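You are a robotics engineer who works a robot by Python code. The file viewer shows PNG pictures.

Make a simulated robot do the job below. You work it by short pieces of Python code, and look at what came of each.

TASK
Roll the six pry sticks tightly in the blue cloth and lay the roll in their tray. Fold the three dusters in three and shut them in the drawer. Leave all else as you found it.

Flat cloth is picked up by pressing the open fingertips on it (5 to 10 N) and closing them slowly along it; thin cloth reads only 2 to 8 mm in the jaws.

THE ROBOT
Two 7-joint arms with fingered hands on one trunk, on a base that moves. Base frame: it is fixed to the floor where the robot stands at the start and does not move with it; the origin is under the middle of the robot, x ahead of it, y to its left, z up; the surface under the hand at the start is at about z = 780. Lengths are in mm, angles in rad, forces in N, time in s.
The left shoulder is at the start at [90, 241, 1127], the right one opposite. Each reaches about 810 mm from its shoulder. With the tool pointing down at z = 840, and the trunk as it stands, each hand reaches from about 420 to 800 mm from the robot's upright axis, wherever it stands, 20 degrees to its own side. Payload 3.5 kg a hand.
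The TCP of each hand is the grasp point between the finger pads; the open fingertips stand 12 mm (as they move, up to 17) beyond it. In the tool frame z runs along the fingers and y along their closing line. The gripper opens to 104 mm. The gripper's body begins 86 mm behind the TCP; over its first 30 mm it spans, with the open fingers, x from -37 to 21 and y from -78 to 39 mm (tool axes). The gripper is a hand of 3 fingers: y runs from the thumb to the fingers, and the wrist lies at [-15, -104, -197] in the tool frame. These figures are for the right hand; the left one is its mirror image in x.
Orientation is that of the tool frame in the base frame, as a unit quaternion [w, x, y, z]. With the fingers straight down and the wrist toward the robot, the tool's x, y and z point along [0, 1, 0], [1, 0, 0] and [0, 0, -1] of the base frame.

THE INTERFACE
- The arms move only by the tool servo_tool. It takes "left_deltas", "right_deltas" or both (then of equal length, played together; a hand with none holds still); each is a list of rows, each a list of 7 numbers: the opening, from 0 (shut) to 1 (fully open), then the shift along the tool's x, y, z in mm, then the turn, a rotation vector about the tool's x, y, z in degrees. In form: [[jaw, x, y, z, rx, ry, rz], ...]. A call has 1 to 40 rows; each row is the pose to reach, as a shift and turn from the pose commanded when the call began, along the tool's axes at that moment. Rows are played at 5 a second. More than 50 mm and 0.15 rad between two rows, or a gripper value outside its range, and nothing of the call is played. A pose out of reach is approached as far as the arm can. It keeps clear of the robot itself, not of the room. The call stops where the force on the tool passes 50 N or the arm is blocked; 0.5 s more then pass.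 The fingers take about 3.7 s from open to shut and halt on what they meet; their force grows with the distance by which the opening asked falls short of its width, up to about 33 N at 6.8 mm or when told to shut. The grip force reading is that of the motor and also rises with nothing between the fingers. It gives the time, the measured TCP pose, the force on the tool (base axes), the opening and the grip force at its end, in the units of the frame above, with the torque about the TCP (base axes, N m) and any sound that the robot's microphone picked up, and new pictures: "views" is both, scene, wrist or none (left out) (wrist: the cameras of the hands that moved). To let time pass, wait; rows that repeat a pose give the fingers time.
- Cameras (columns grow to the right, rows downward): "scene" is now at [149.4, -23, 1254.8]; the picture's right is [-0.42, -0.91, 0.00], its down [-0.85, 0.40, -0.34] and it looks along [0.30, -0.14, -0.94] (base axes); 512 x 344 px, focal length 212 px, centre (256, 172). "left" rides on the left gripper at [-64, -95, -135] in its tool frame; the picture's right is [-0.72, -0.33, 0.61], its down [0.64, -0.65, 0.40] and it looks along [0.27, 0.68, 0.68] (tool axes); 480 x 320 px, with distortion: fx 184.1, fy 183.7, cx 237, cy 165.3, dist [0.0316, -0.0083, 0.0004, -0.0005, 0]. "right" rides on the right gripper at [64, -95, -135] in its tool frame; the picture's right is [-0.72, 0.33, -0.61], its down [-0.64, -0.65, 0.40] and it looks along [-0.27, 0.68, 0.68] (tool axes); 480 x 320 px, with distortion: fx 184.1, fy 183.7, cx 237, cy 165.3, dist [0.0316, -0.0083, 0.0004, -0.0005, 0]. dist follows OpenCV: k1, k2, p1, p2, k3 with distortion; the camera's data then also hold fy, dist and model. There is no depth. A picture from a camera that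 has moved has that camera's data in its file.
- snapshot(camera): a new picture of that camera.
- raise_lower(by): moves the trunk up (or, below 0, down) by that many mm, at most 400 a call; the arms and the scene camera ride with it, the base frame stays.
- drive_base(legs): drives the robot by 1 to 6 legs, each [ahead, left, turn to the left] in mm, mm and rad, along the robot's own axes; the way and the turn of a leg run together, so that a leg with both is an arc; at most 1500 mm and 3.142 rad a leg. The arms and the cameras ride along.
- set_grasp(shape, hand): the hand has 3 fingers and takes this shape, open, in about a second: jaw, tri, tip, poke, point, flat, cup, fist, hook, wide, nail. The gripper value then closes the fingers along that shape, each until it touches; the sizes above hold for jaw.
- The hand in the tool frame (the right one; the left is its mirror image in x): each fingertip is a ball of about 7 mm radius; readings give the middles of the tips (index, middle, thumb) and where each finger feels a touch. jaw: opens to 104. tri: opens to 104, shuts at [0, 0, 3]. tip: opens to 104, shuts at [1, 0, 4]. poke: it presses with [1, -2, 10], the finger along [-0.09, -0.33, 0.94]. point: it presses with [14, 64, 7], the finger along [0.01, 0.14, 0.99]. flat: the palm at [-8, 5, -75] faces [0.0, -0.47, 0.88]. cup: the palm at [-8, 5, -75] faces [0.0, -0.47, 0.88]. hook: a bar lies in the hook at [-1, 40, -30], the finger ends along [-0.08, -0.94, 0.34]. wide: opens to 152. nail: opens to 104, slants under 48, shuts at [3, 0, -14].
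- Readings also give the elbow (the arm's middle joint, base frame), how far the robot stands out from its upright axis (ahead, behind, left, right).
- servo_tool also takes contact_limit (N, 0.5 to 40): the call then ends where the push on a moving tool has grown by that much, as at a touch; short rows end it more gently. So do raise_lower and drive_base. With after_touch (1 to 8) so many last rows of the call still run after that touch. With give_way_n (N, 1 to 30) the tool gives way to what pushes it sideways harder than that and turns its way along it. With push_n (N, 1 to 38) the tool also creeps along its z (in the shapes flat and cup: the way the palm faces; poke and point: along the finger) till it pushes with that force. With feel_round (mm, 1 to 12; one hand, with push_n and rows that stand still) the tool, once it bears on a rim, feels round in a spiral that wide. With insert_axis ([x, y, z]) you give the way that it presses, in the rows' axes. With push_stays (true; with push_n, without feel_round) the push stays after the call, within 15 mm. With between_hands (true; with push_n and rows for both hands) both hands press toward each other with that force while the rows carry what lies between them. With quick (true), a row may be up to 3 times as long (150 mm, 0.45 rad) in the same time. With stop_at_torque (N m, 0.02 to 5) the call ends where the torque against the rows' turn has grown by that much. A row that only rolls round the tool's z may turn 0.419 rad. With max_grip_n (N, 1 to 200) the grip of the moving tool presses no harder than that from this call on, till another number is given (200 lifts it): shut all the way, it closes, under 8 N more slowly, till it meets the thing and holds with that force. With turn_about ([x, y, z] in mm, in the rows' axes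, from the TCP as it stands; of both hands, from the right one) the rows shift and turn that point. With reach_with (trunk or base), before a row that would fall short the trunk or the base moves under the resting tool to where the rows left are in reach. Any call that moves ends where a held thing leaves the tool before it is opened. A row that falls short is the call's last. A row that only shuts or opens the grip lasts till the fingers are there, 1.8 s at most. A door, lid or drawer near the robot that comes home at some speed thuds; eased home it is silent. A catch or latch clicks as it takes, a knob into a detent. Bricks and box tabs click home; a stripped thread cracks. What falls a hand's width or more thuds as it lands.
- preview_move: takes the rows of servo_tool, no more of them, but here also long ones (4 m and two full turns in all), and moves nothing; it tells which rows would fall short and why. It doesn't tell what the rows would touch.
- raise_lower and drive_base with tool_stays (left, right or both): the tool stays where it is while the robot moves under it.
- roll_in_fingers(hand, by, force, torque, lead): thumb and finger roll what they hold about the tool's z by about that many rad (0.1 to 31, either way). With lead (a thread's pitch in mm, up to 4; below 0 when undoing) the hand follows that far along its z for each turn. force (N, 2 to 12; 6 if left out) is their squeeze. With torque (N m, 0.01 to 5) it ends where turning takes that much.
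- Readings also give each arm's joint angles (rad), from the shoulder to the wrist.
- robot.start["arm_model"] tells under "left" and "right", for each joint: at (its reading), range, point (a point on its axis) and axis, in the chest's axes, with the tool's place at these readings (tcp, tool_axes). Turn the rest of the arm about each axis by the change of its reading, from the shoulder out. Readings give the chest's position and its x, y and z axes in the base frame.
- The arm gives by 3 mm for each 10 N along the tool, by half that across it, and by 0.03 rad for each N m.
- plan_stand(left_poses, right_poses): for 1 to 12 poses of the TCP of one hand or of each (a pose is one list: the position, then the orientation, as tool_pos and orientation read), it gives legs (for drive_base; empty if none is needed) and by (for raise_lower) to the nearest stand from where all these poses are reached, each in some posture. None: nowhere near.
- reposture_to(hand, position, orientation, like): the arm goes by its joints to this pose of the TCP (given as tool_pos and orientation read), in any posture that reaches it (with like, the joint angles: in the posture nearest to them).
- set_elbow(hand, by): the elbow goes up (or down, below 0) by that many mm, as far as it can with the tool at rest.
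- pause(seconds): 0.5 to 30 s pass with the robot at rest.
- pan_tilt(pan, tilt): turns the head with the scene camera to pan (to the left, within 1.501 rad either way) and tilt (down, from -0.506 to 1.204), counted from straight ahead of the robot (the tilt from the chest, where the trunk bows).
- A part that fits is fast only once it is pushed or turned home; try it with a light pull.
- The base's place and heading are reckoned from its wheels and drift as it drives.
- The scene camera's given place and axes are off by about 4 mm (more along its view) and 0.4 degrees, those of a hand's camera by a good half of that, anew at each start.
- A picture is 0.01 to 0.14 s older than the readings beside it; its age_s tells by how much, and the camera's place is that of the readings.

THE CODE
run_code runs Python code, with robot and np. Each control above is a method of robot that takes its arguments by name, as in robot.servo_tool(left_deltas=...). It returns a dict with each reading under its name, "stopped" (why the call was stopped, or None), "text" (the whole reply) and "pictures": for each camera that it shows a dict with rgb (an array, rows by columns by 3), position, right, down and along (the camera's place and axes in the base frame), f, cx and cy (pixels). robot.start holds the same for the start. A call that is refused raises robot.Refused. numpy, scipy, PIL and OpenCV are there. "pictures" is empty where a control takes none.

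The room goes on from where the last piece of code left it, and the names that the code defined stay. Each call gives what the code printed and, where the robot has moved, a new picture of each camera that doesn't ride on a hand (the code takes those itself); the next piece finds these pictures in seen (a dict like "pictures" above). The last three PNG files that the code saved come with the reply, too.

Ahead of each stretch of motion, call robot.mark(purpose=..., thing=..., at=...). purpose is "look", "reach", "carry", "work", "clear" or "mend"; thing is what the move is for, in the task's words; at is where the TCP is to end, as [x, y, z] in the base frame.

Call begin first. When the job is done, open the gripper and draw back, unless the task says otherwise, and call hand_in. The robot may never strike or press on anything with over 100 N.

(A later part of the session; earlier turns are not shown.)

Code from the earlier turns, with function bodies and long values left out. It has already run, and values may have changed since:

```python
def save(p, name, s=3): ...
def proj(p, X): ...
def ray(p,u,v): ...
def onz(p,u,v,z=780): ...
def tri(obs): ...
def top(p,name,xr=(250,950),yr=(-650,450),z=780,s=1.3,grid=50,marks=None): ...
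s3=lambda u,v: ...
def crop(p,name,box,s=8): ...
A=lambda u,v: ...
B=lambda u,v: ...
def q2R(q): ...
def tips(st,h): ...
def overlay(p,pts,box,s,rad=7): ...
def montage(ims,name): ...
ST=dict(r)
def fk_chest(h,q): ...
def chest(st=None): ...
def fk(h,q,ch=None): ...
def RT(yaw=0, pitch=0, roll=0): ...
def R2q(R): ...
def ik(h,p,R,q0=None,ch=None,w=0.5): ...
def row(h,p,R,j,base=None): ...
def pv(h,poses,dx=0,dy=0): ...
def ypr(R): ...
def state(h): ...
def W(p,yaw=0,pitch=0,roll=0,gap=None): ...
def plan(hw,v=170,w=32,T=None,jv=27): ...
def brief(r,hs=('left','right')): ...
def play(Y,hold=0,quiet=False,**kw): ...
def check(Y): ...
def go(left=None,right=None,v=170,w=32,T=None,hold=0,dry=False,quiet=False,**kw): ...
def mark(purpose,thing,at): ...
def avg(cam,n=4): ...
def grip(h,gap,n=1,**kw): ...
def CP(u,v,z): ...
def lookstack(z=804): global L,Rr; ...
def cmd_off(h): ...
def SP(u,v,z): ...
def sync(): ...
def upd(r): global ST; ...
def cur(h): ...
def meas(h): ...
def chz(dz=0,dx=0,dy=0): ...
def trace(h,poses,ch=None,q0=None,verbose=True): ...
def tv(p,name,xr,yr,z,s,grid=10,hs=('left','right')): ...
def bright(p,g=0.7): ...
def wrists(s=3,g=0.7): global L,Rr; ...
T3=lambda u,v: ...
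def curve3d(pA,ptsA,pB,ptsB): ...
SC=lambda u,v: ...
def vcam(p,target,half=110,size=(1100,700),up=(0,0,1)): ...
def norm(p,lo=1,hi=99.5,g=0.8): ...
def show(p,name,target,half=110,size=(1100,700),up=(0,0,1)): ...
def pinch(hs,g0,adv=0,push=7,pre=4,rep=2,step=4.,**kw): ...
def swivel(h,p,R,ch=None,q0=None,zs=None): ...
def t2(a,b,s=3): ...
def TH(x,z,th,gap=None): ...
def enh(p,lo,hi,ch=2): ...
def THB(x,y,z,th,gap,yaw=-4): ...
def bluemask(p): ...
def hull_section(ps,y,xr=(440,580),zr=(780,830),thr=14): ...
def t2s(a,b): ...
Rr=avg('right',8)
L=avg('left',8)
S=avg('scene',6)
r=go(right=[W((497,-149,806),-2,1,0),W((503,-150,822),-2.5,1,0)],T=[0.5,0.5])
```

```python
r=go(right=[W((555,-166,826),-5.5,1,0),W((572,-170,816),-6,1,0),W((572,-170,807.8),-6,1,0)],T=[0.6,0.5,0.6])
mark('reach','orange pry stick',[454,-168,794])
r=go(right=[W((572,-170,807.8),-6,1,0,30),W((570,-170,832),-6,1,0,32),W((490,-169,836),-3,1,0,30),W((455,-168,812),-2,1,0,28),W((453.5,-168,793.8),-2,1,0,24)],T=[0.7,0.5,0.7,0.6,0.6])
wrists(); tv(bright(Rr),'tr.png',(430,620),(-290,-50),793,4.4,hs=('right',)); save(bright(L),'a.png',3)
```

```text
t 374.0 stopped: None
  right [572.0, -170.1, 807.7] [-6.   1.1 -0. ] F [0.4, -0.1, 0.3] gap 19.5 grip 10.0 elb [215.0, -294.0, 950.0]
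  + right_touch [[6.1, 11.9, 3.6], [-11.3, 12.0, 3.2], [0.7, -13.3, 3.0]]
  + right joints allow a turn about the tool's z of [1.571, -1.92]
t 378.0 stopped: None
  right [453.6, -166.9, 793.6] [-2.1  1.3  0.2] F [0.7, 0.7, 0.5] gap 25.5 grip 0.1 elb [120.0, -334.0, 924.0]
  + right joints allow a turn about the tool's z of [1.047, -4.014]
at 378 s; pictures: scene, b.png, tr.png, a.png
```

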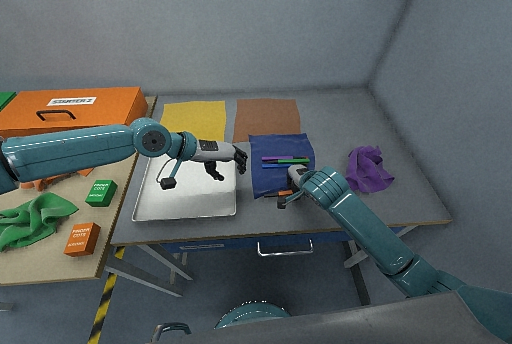

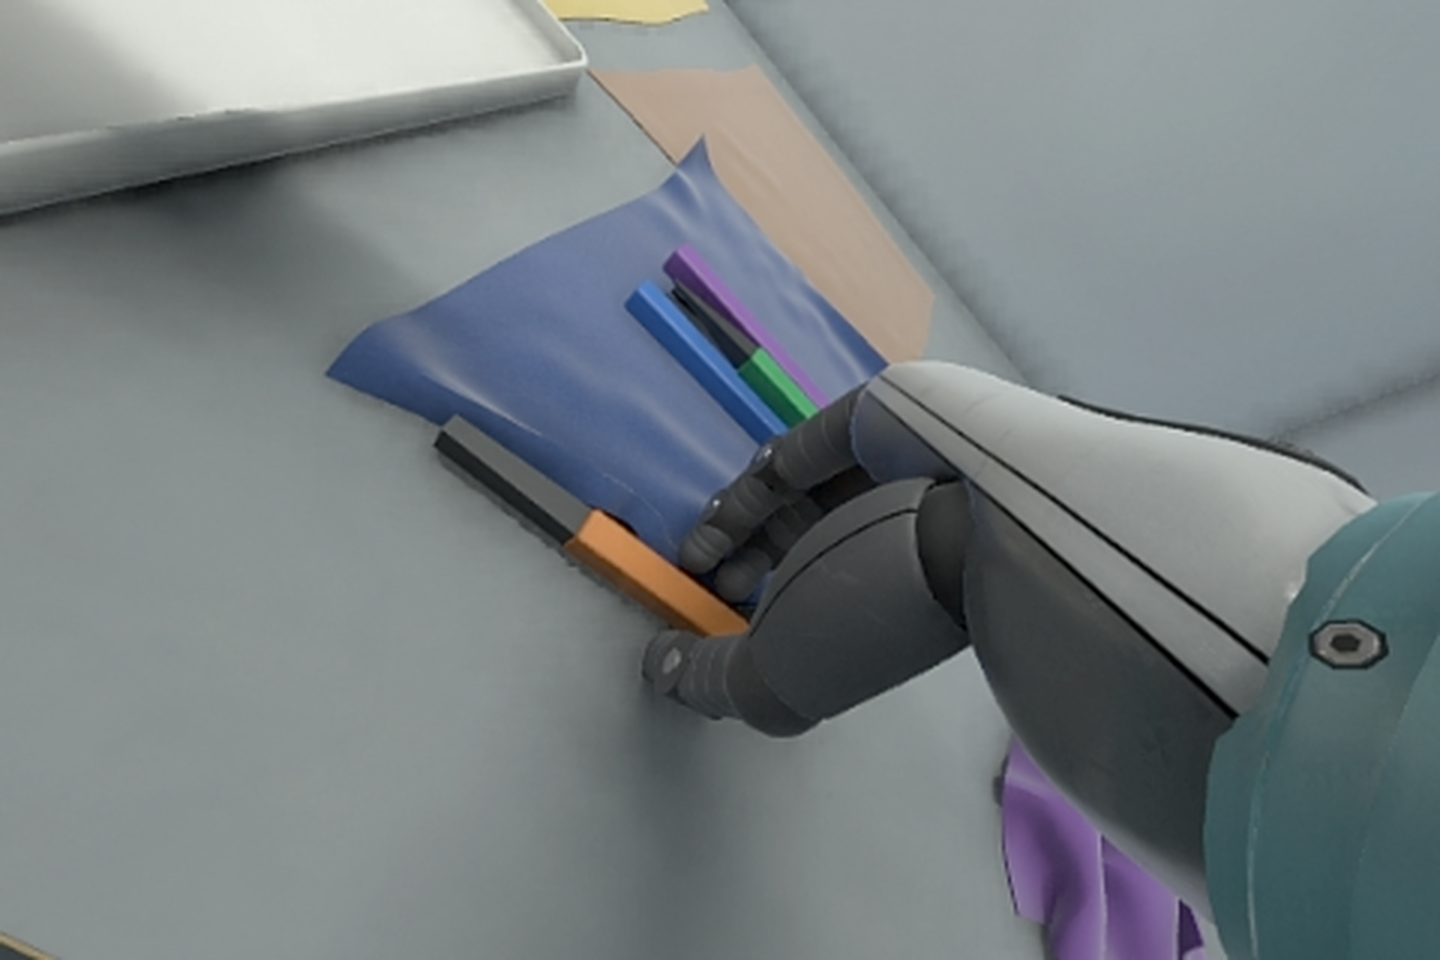

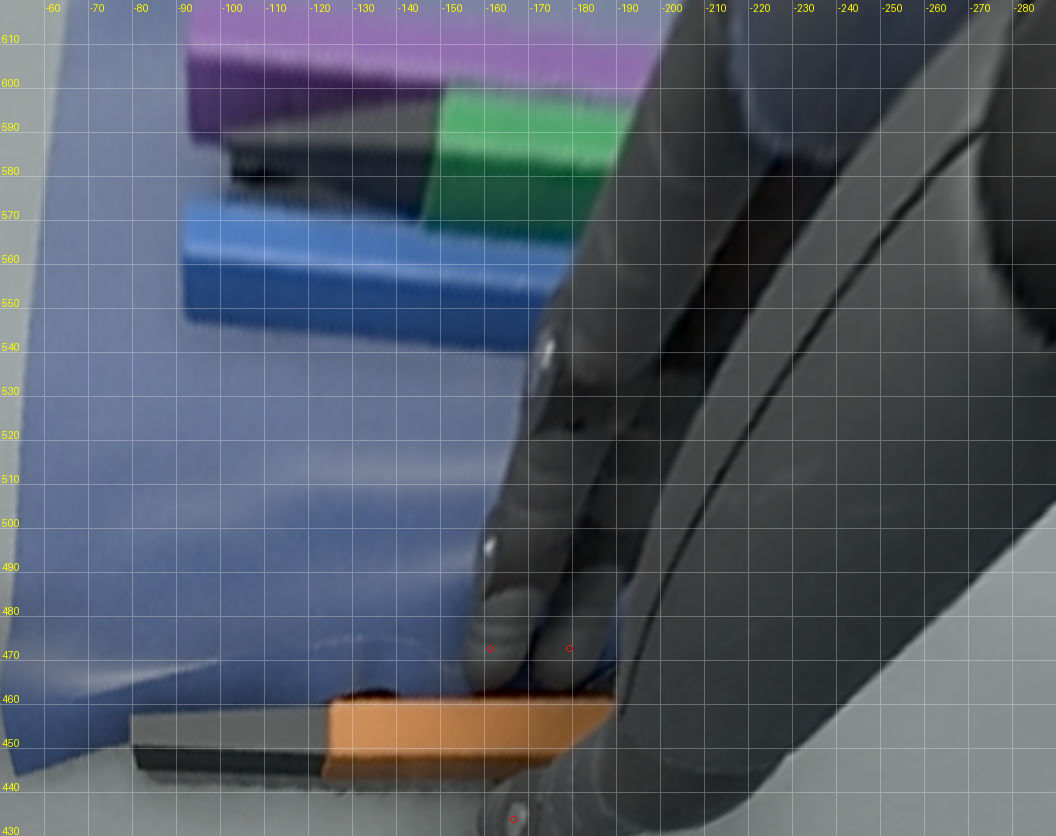

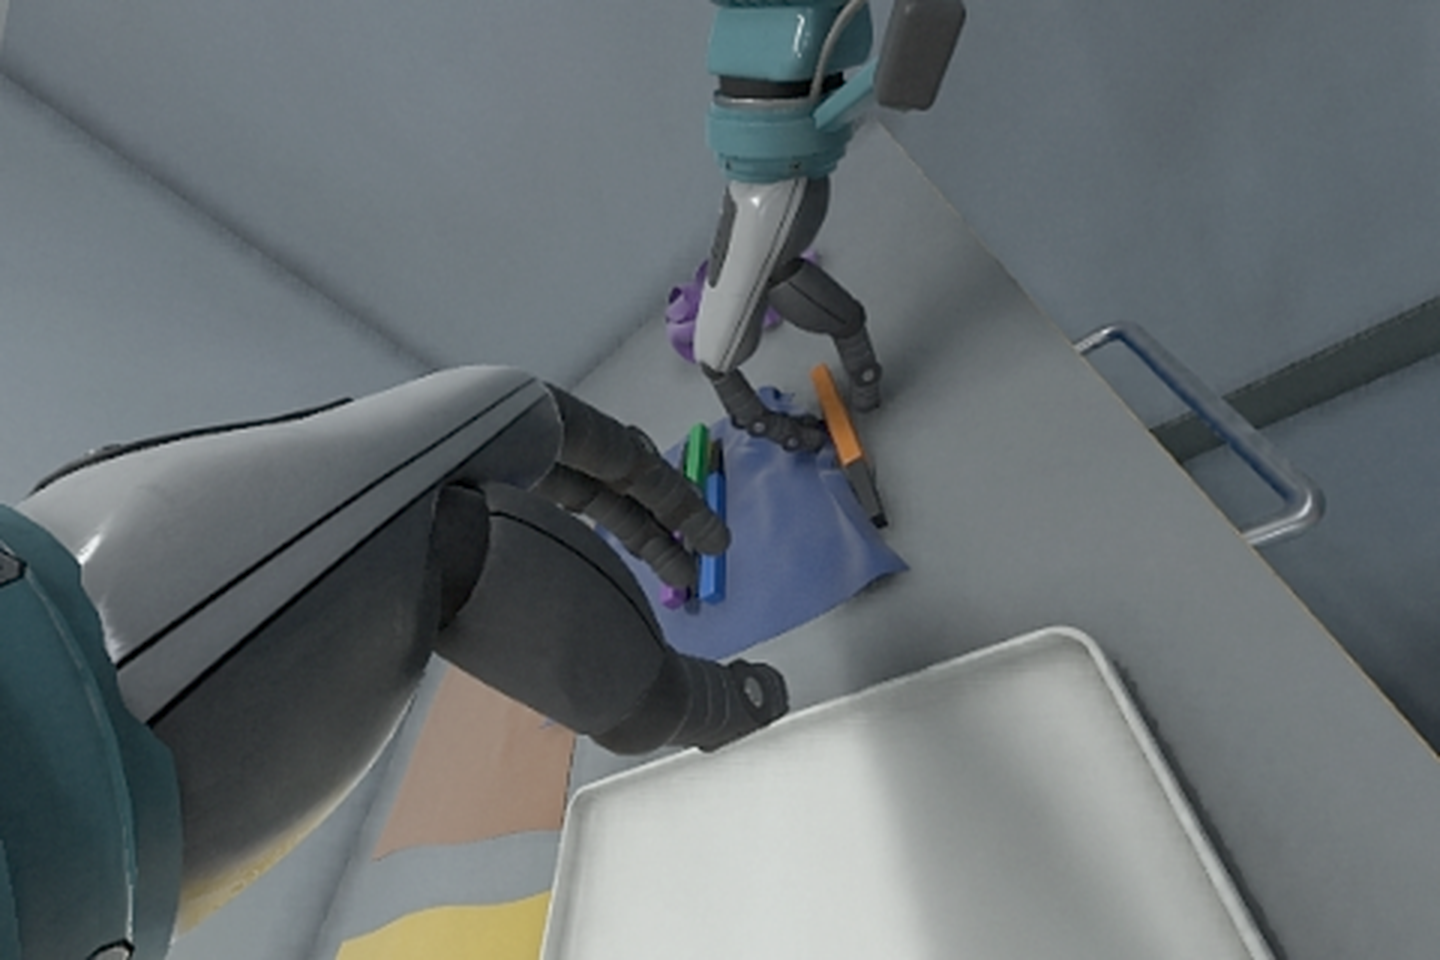

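```python
p=avg('scene',3)
save(p,'s.png',2)
wrists()
```

```text
at 378 s; pictures: s.png, a.png, b.png
```

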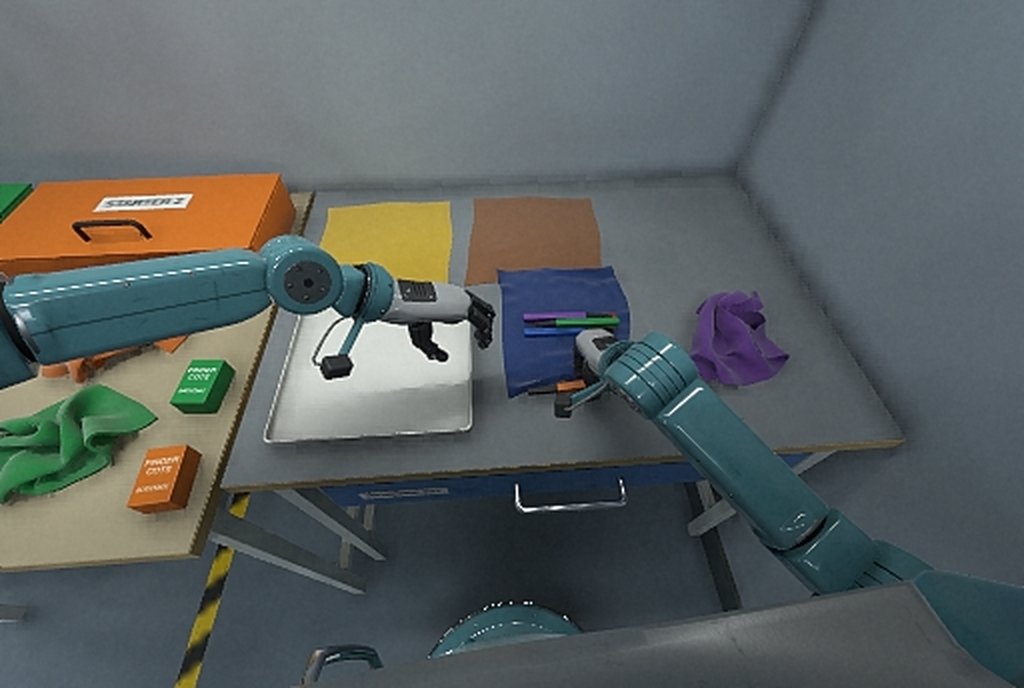

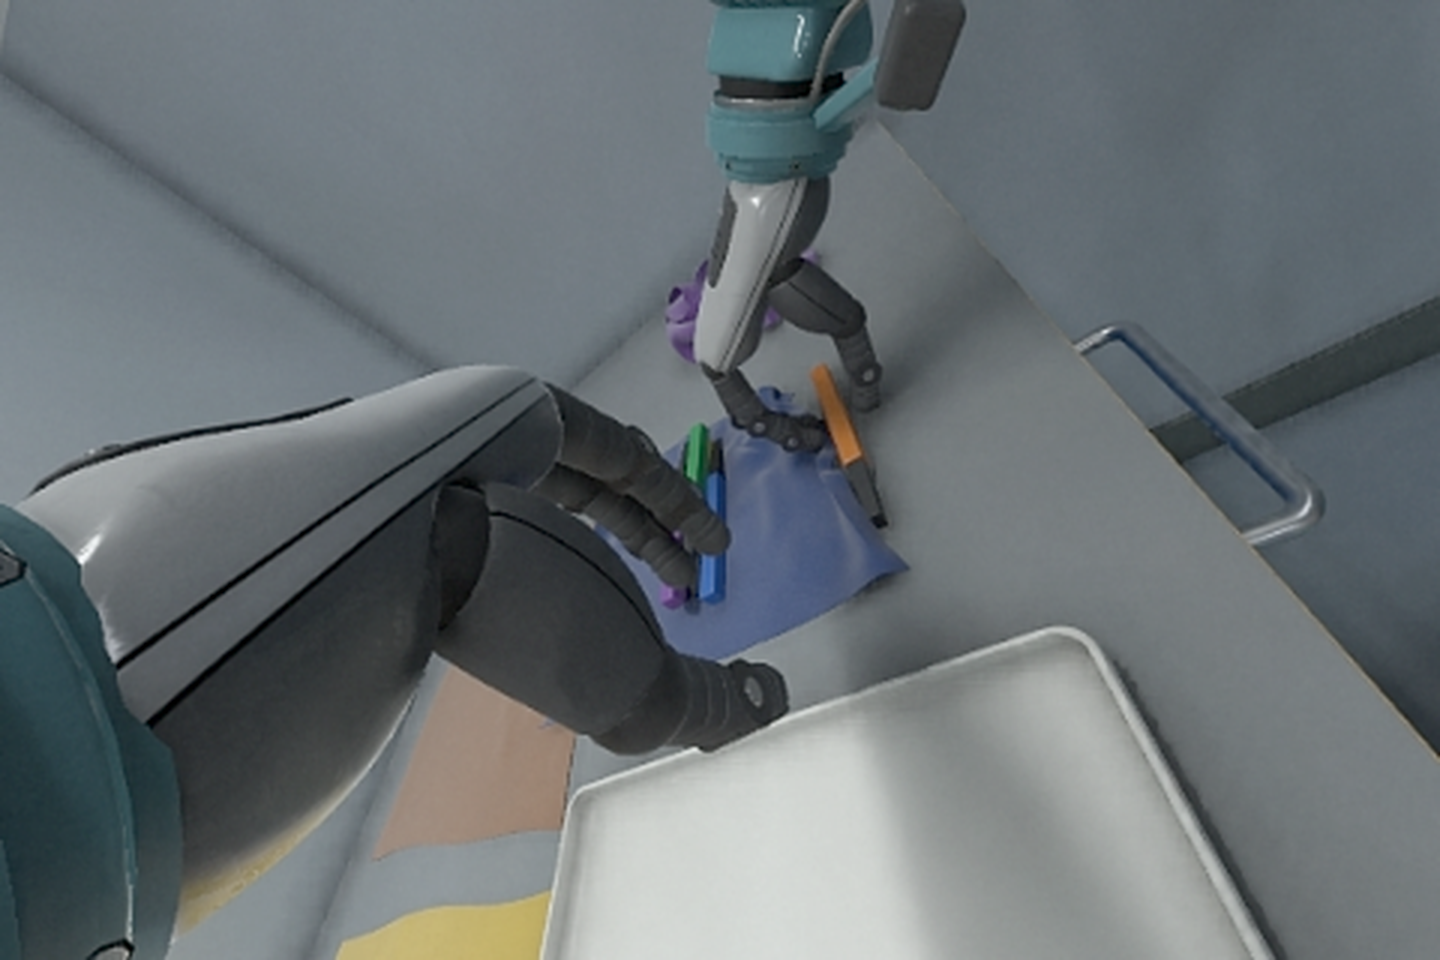

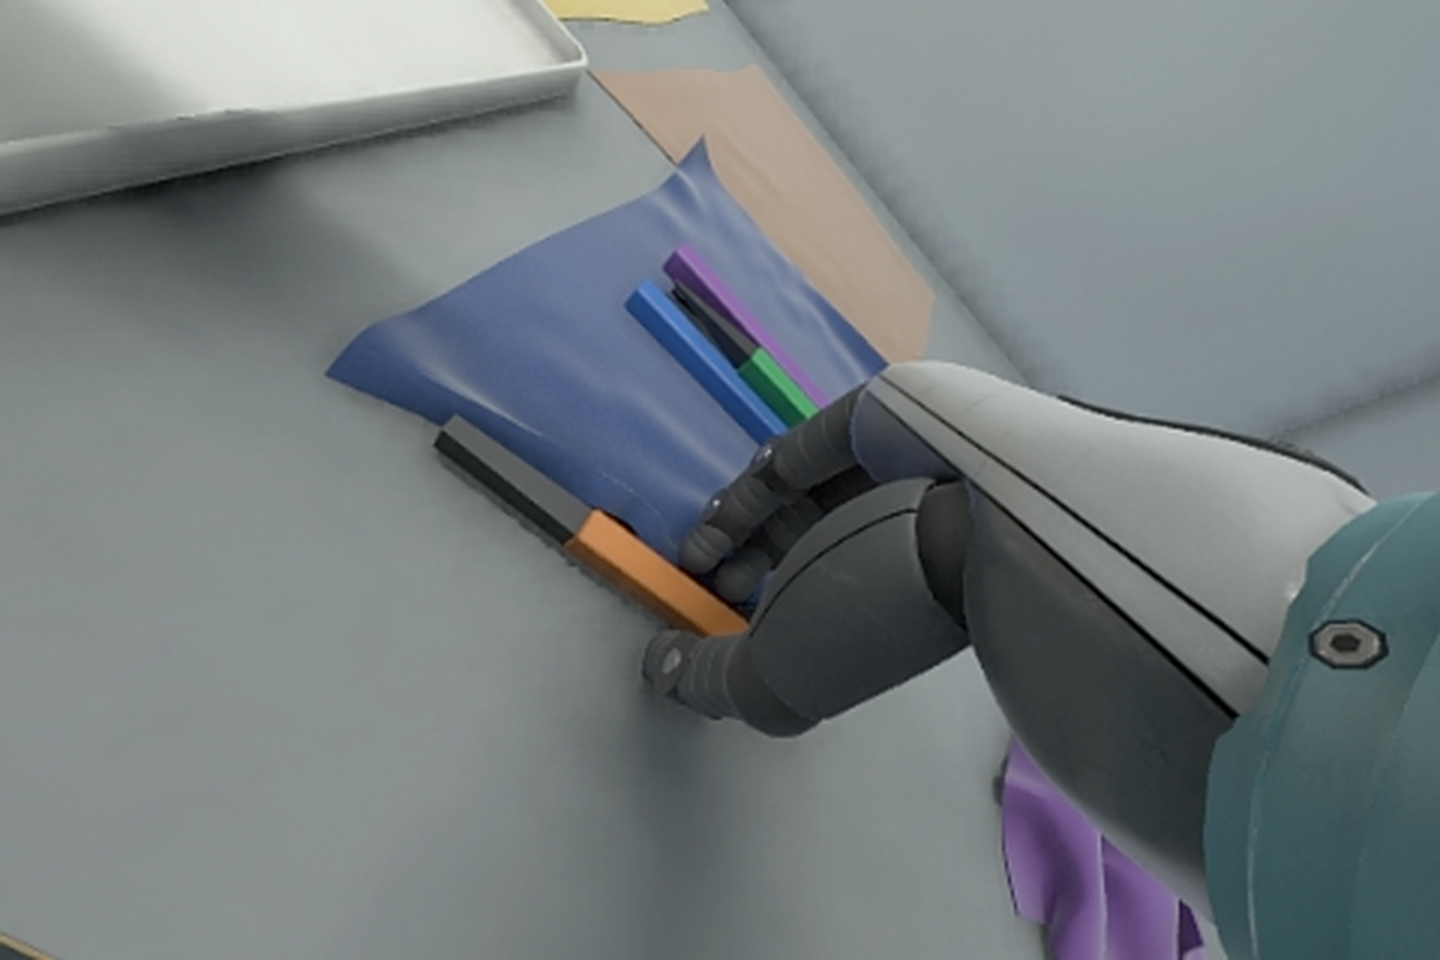

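```python
print(ST['text'][:3000])
print(tips(ST,'right'))
show(Rr,'b.png',(455,-167,788),half=50)
show(L,'a.png',(455,-167,788),half=70)
```

```text
time: 378.0
left_tool_pos: [481.0, 10.7, 885.1]
left_orientation: [0.103, 0.989, 0.102, 0.012]
left_contact_force: [0.0, 0.3, 0.1]
left_torque: [-0.02, -0.01, 0.0]
left_finger_gap: 39.0
left_grip_force: 0.1
left_shape: jaw
left_fingertips: [[-6.6, 28.7, 3.7], [11.4, 27.0, 4.2], [0.6, -28.2, 2.9]]
left_joint angles: [1.454, 0.574, -1.737, 1.642, 1.738, -0.489, -0.524]
left_elbow: [324.0, 381.0, 1139.0]
right_tool_pos: [453.6, -166.9, 793.6]
right_orientation: [0.007, 0.72, 0.694, 0.009]
right_contact_force: [0.7, 0.7, 0.5]
right_torque: [-0.11, 0.12, -0.03]
right_finger_gap: 25.5
right_grip_force: 0.1
right_shape: jaw
right_fingertips: [[6.0, 18.8, 3.8], [-11.8, 19.3, 4.2], [-0.6, -19.8, 2.7]]
right_joint angles: [0.232, 0.361, -0.518, 2.007, -0.023, -1.363, 0.658]
right_elbow: [120.0, -334.0, 924.0]
right joints allow a turn about the tool's z of: [1.047, -4.014]
trunk travel left (down, up): [-304.0, 450.0]
robot x, y, heading: [2.1, -2.2, -0.0]
stands out: [520.0, 240.0, 450.0, 400.0]
chest position: [44.7, 0.0, 1209.9]
chest axes: [[0.9923, 0.0, -0.1242], [0.0, 1.0, 0.0], [0.1242, 0.0, 0.9923]]
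head pan, tilt: [-0.148, 0.949]
[[ 472.68899123 -161.58656523  790.24473177]
 [ 472.54387312 -179.39189355  789.79838627]
 [ 433.85763003 -166.76464087  790.45190438]]
at 378 s; pictures: b.png, a.png
```

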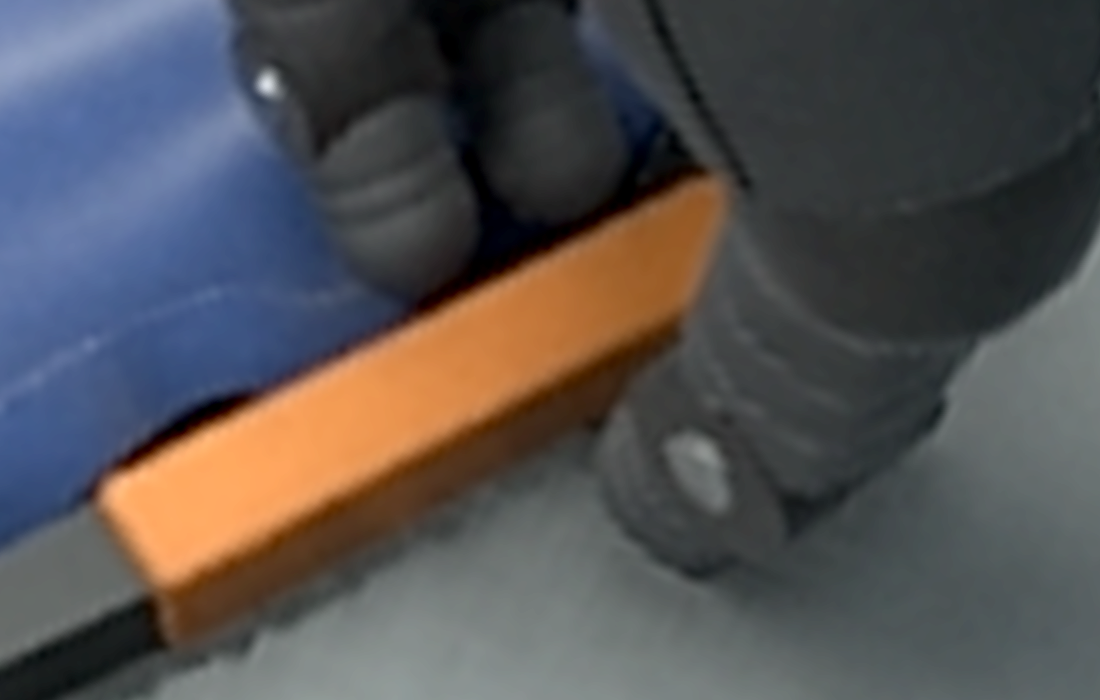

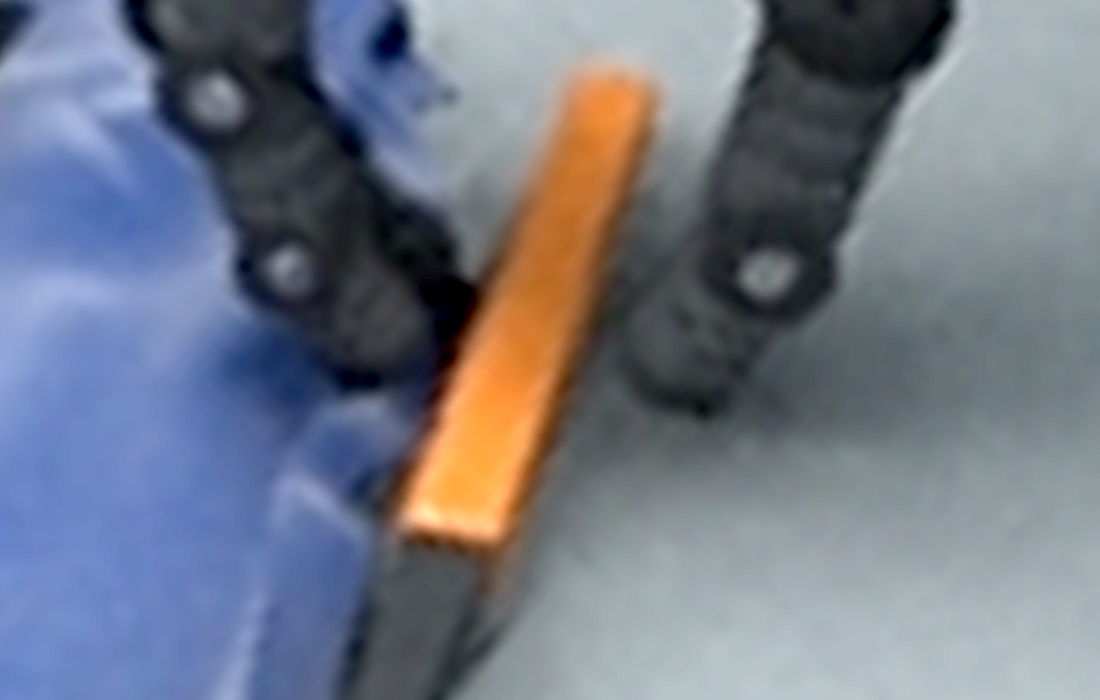

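```python
mark('mend','orange pry stick',(454,-167,793))
r=go(right=[W((454,-167,793.5),-2,1,0,gap=4)],T=[1.2],hold=2,max_grip_n=10)
if ST['right_finger_gap']>8:
    mark('carry','orange pry stick',(470,-169,828))
    r=go(right=[W((455,-167,808),-2,1,0),W((470,-169,828),-3,1,0)],T=[0.5,0.5])
wrists()
```

```text
t 380.1 stopped: None
  right [453.4, -167.0, 793.7] [-2.1  0.8 -0.3] F [0.4, 0.5, 0.4] gap 6.9 grip 10.4 elb [122.0, -333.0, 925.0]
  + left_mean force [0.13, 0.21, -0.06]
  + right_mean force [0.37, 0.43, 0.4]
  + right_touch [[6.6, 5.4, 4.2], [-10.6, 5.5, 4.3], [-0.5, -6.9, 2.9]]
  + right joints allow a turn about the tool's z of [1.047, -4.014]
at 380 s; pictures: scene, a.png, b.png
```

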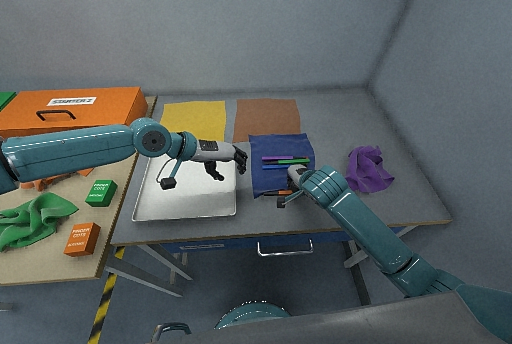

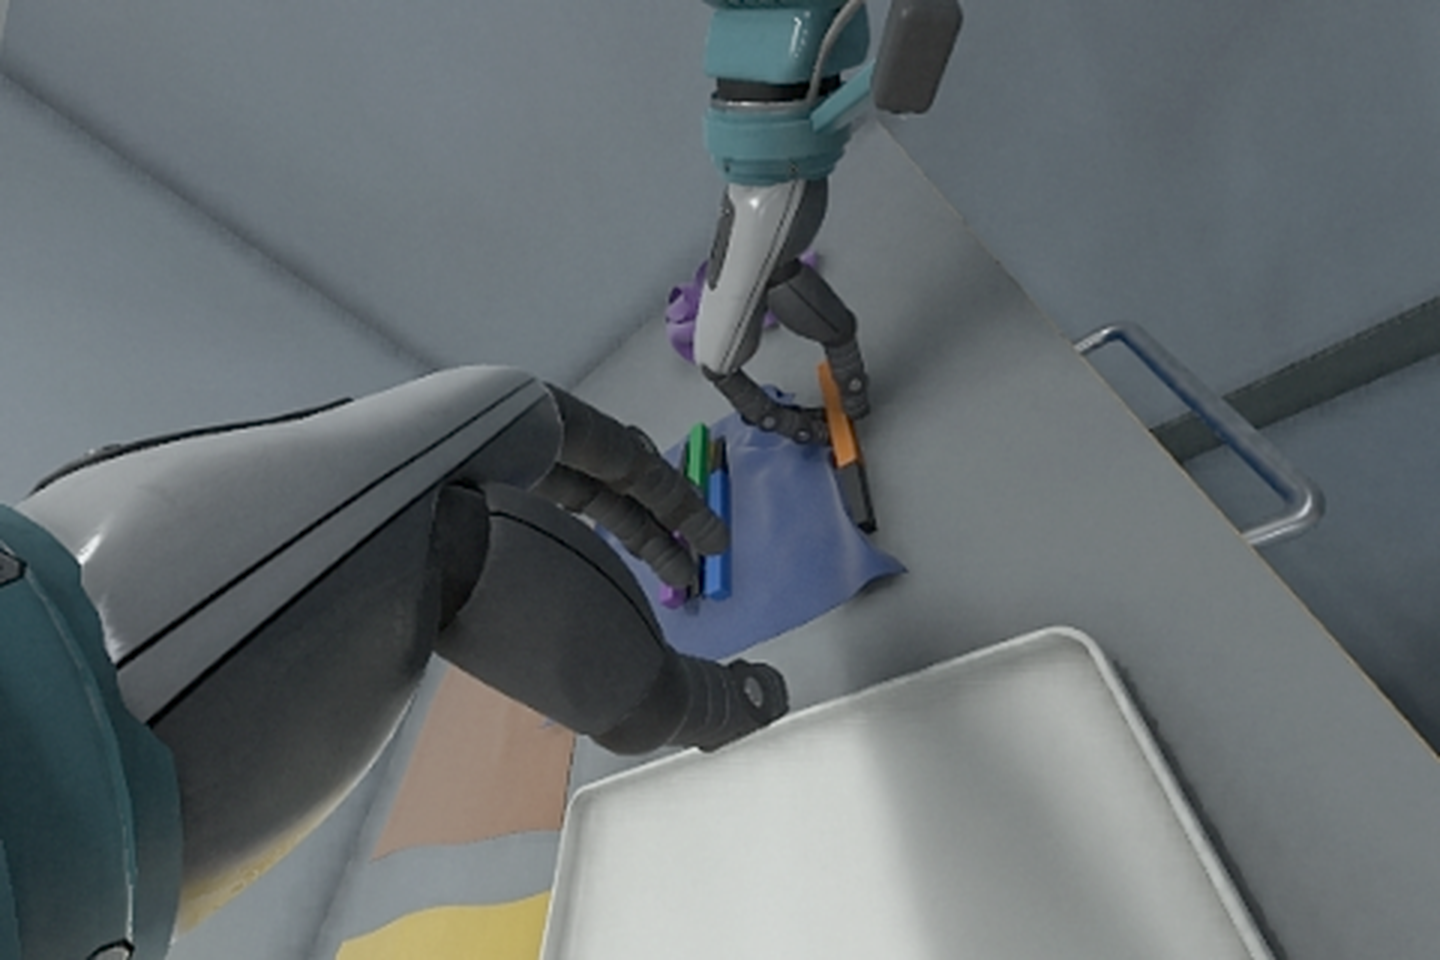

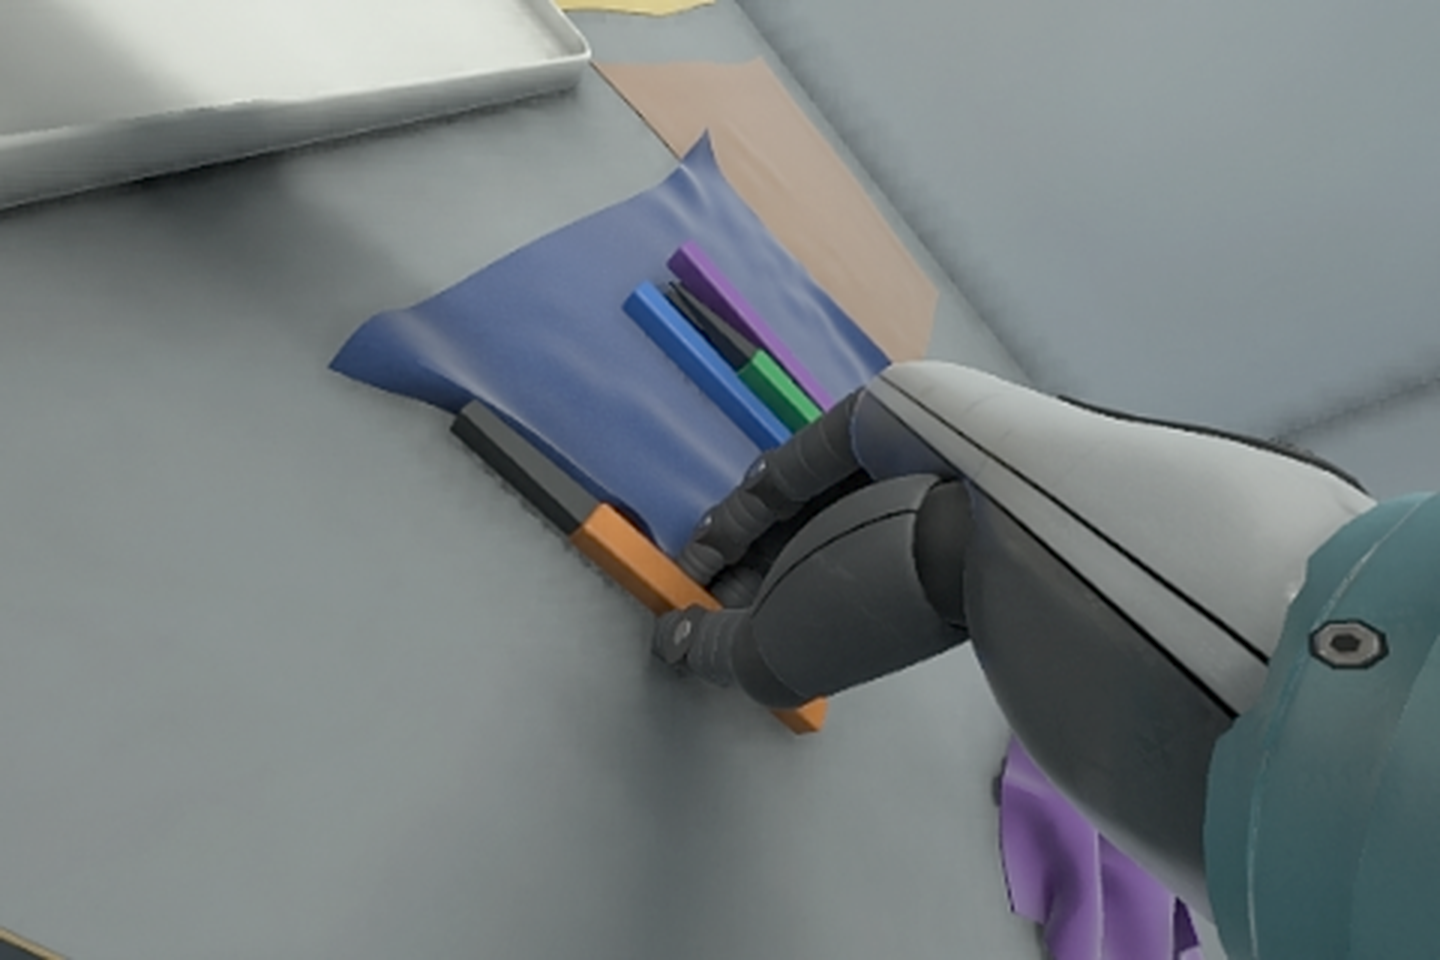

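```python
mark('carry','orange pry stick',(456,-167,810))
r=go(right=[W((456,-167,810),-2,1,0)],T=[0.8])
wrists()
show(Rr,'c.png',(480,-140,795),half=110)
```

```text
t 381.3 stopped: None
  right [456.1, -167.6, 809.9] [-2.1  0.9  0.3] F [0.6, -0.3, -0.6] gap 6.9 grip 10.4 elb [128.0, -333.0, 926.0]
  + right_touch [[6.8, 6.4, 4.0], [-10.1, 5.8, 3.3], [0.4, -5.9, 3.1]]
  + right joints allow a turn about the tool's z of [1.222, -4.014]
at 381 s; pictures: scene, a.png, b.png, c.png
```

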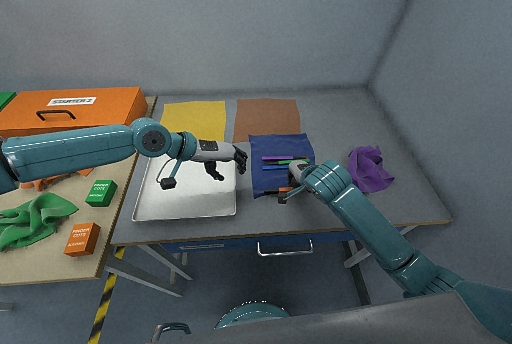

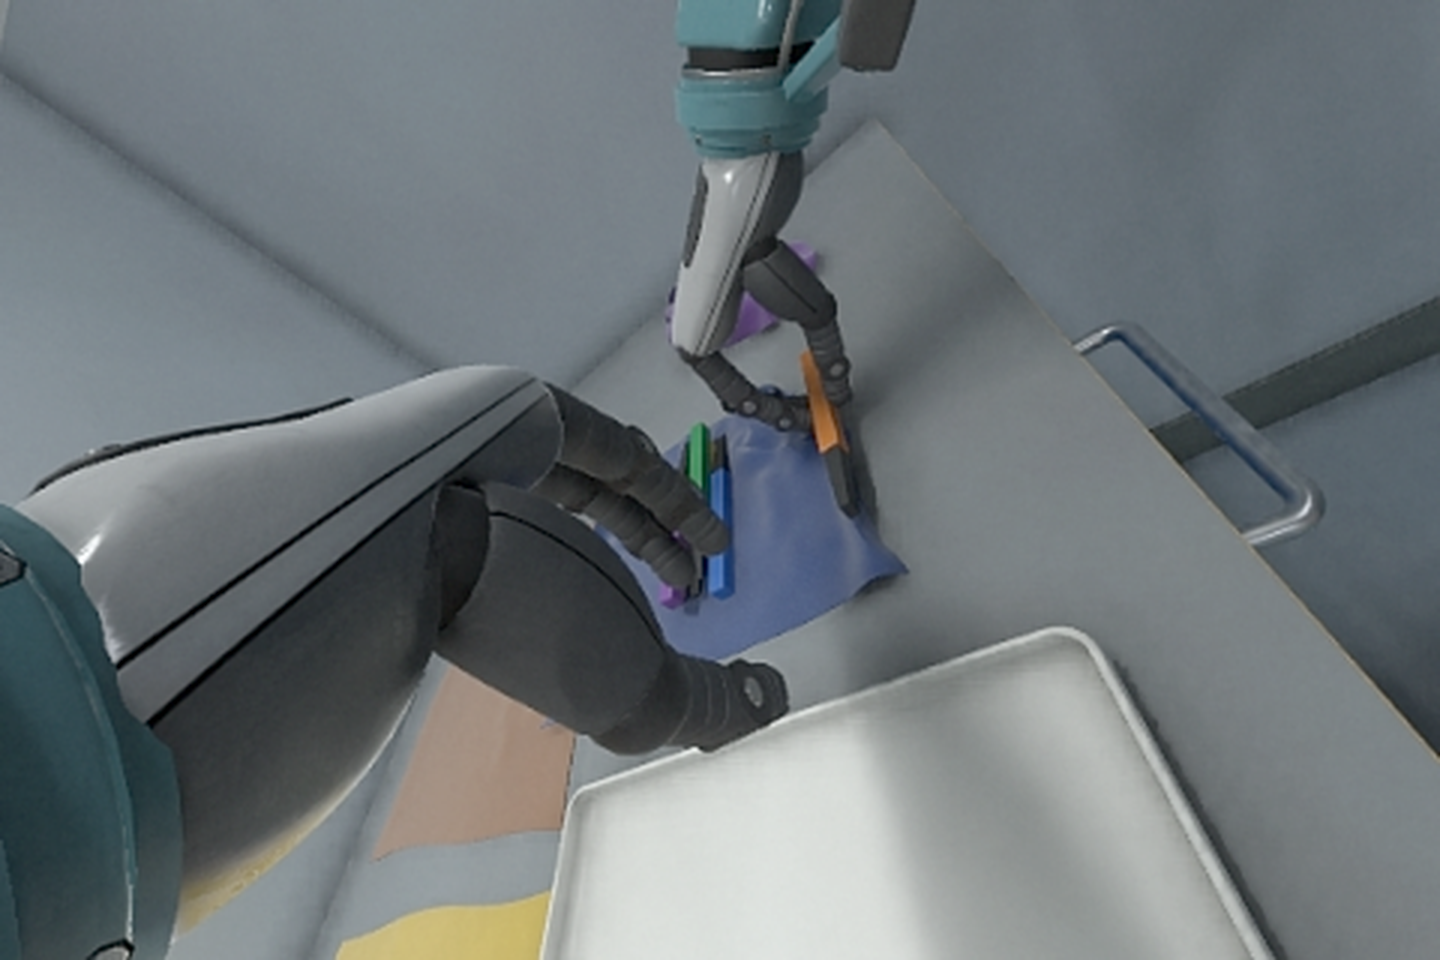

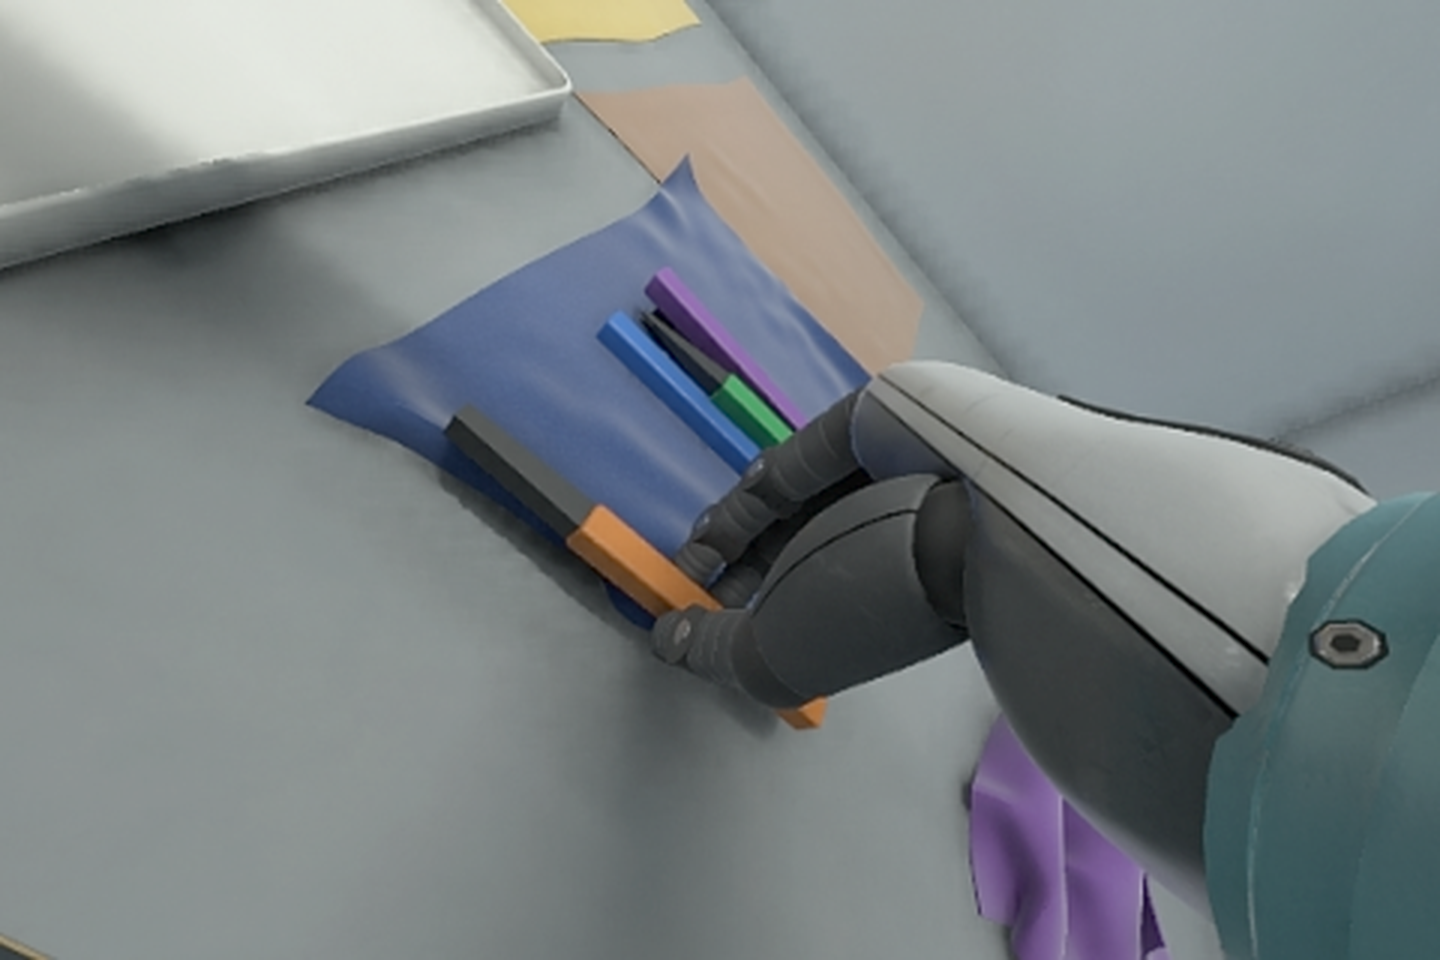

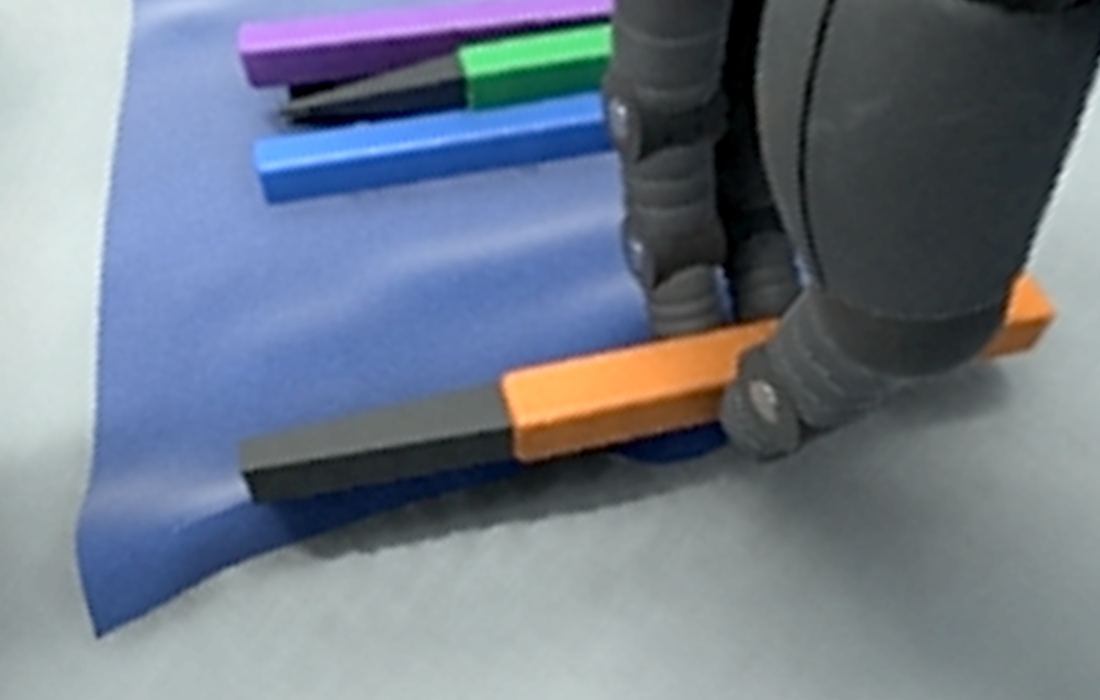

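```python
mark('carry','orange pry stick',(520,-177,845))
r=go(right=[W((470,-170,832),-3,1,0),W((520,-177,845),-6,1,0)],T=[0.5,0.6])
wrists()
show(Rr,'b.png',(570,-140,795),half=70)
show(L,'a.png',(570,-170,795),half=70)
p=avg('scene',6); show(p,'c.png',(570,-170,795),half=110)
```

```text
t 382.9 stopped: None
  right [520.0, -176.2, 845.3] [-5.9  1.1 -0.2] F [-0.1, 0.0, -0.5] gap 6.9 grip 10.2 elb [187.0, -313.0, 940.0]
  + right_touch [[7.8, 6.0, 4.5], [-10.3, 6.6, 4.3], [0.6, -6.3, 2.6]]
  + right joints allow a turn about the tool's z of [1.571, -2.967]
at 383 s; pictures: scene, b.png, a.png, c.png
```

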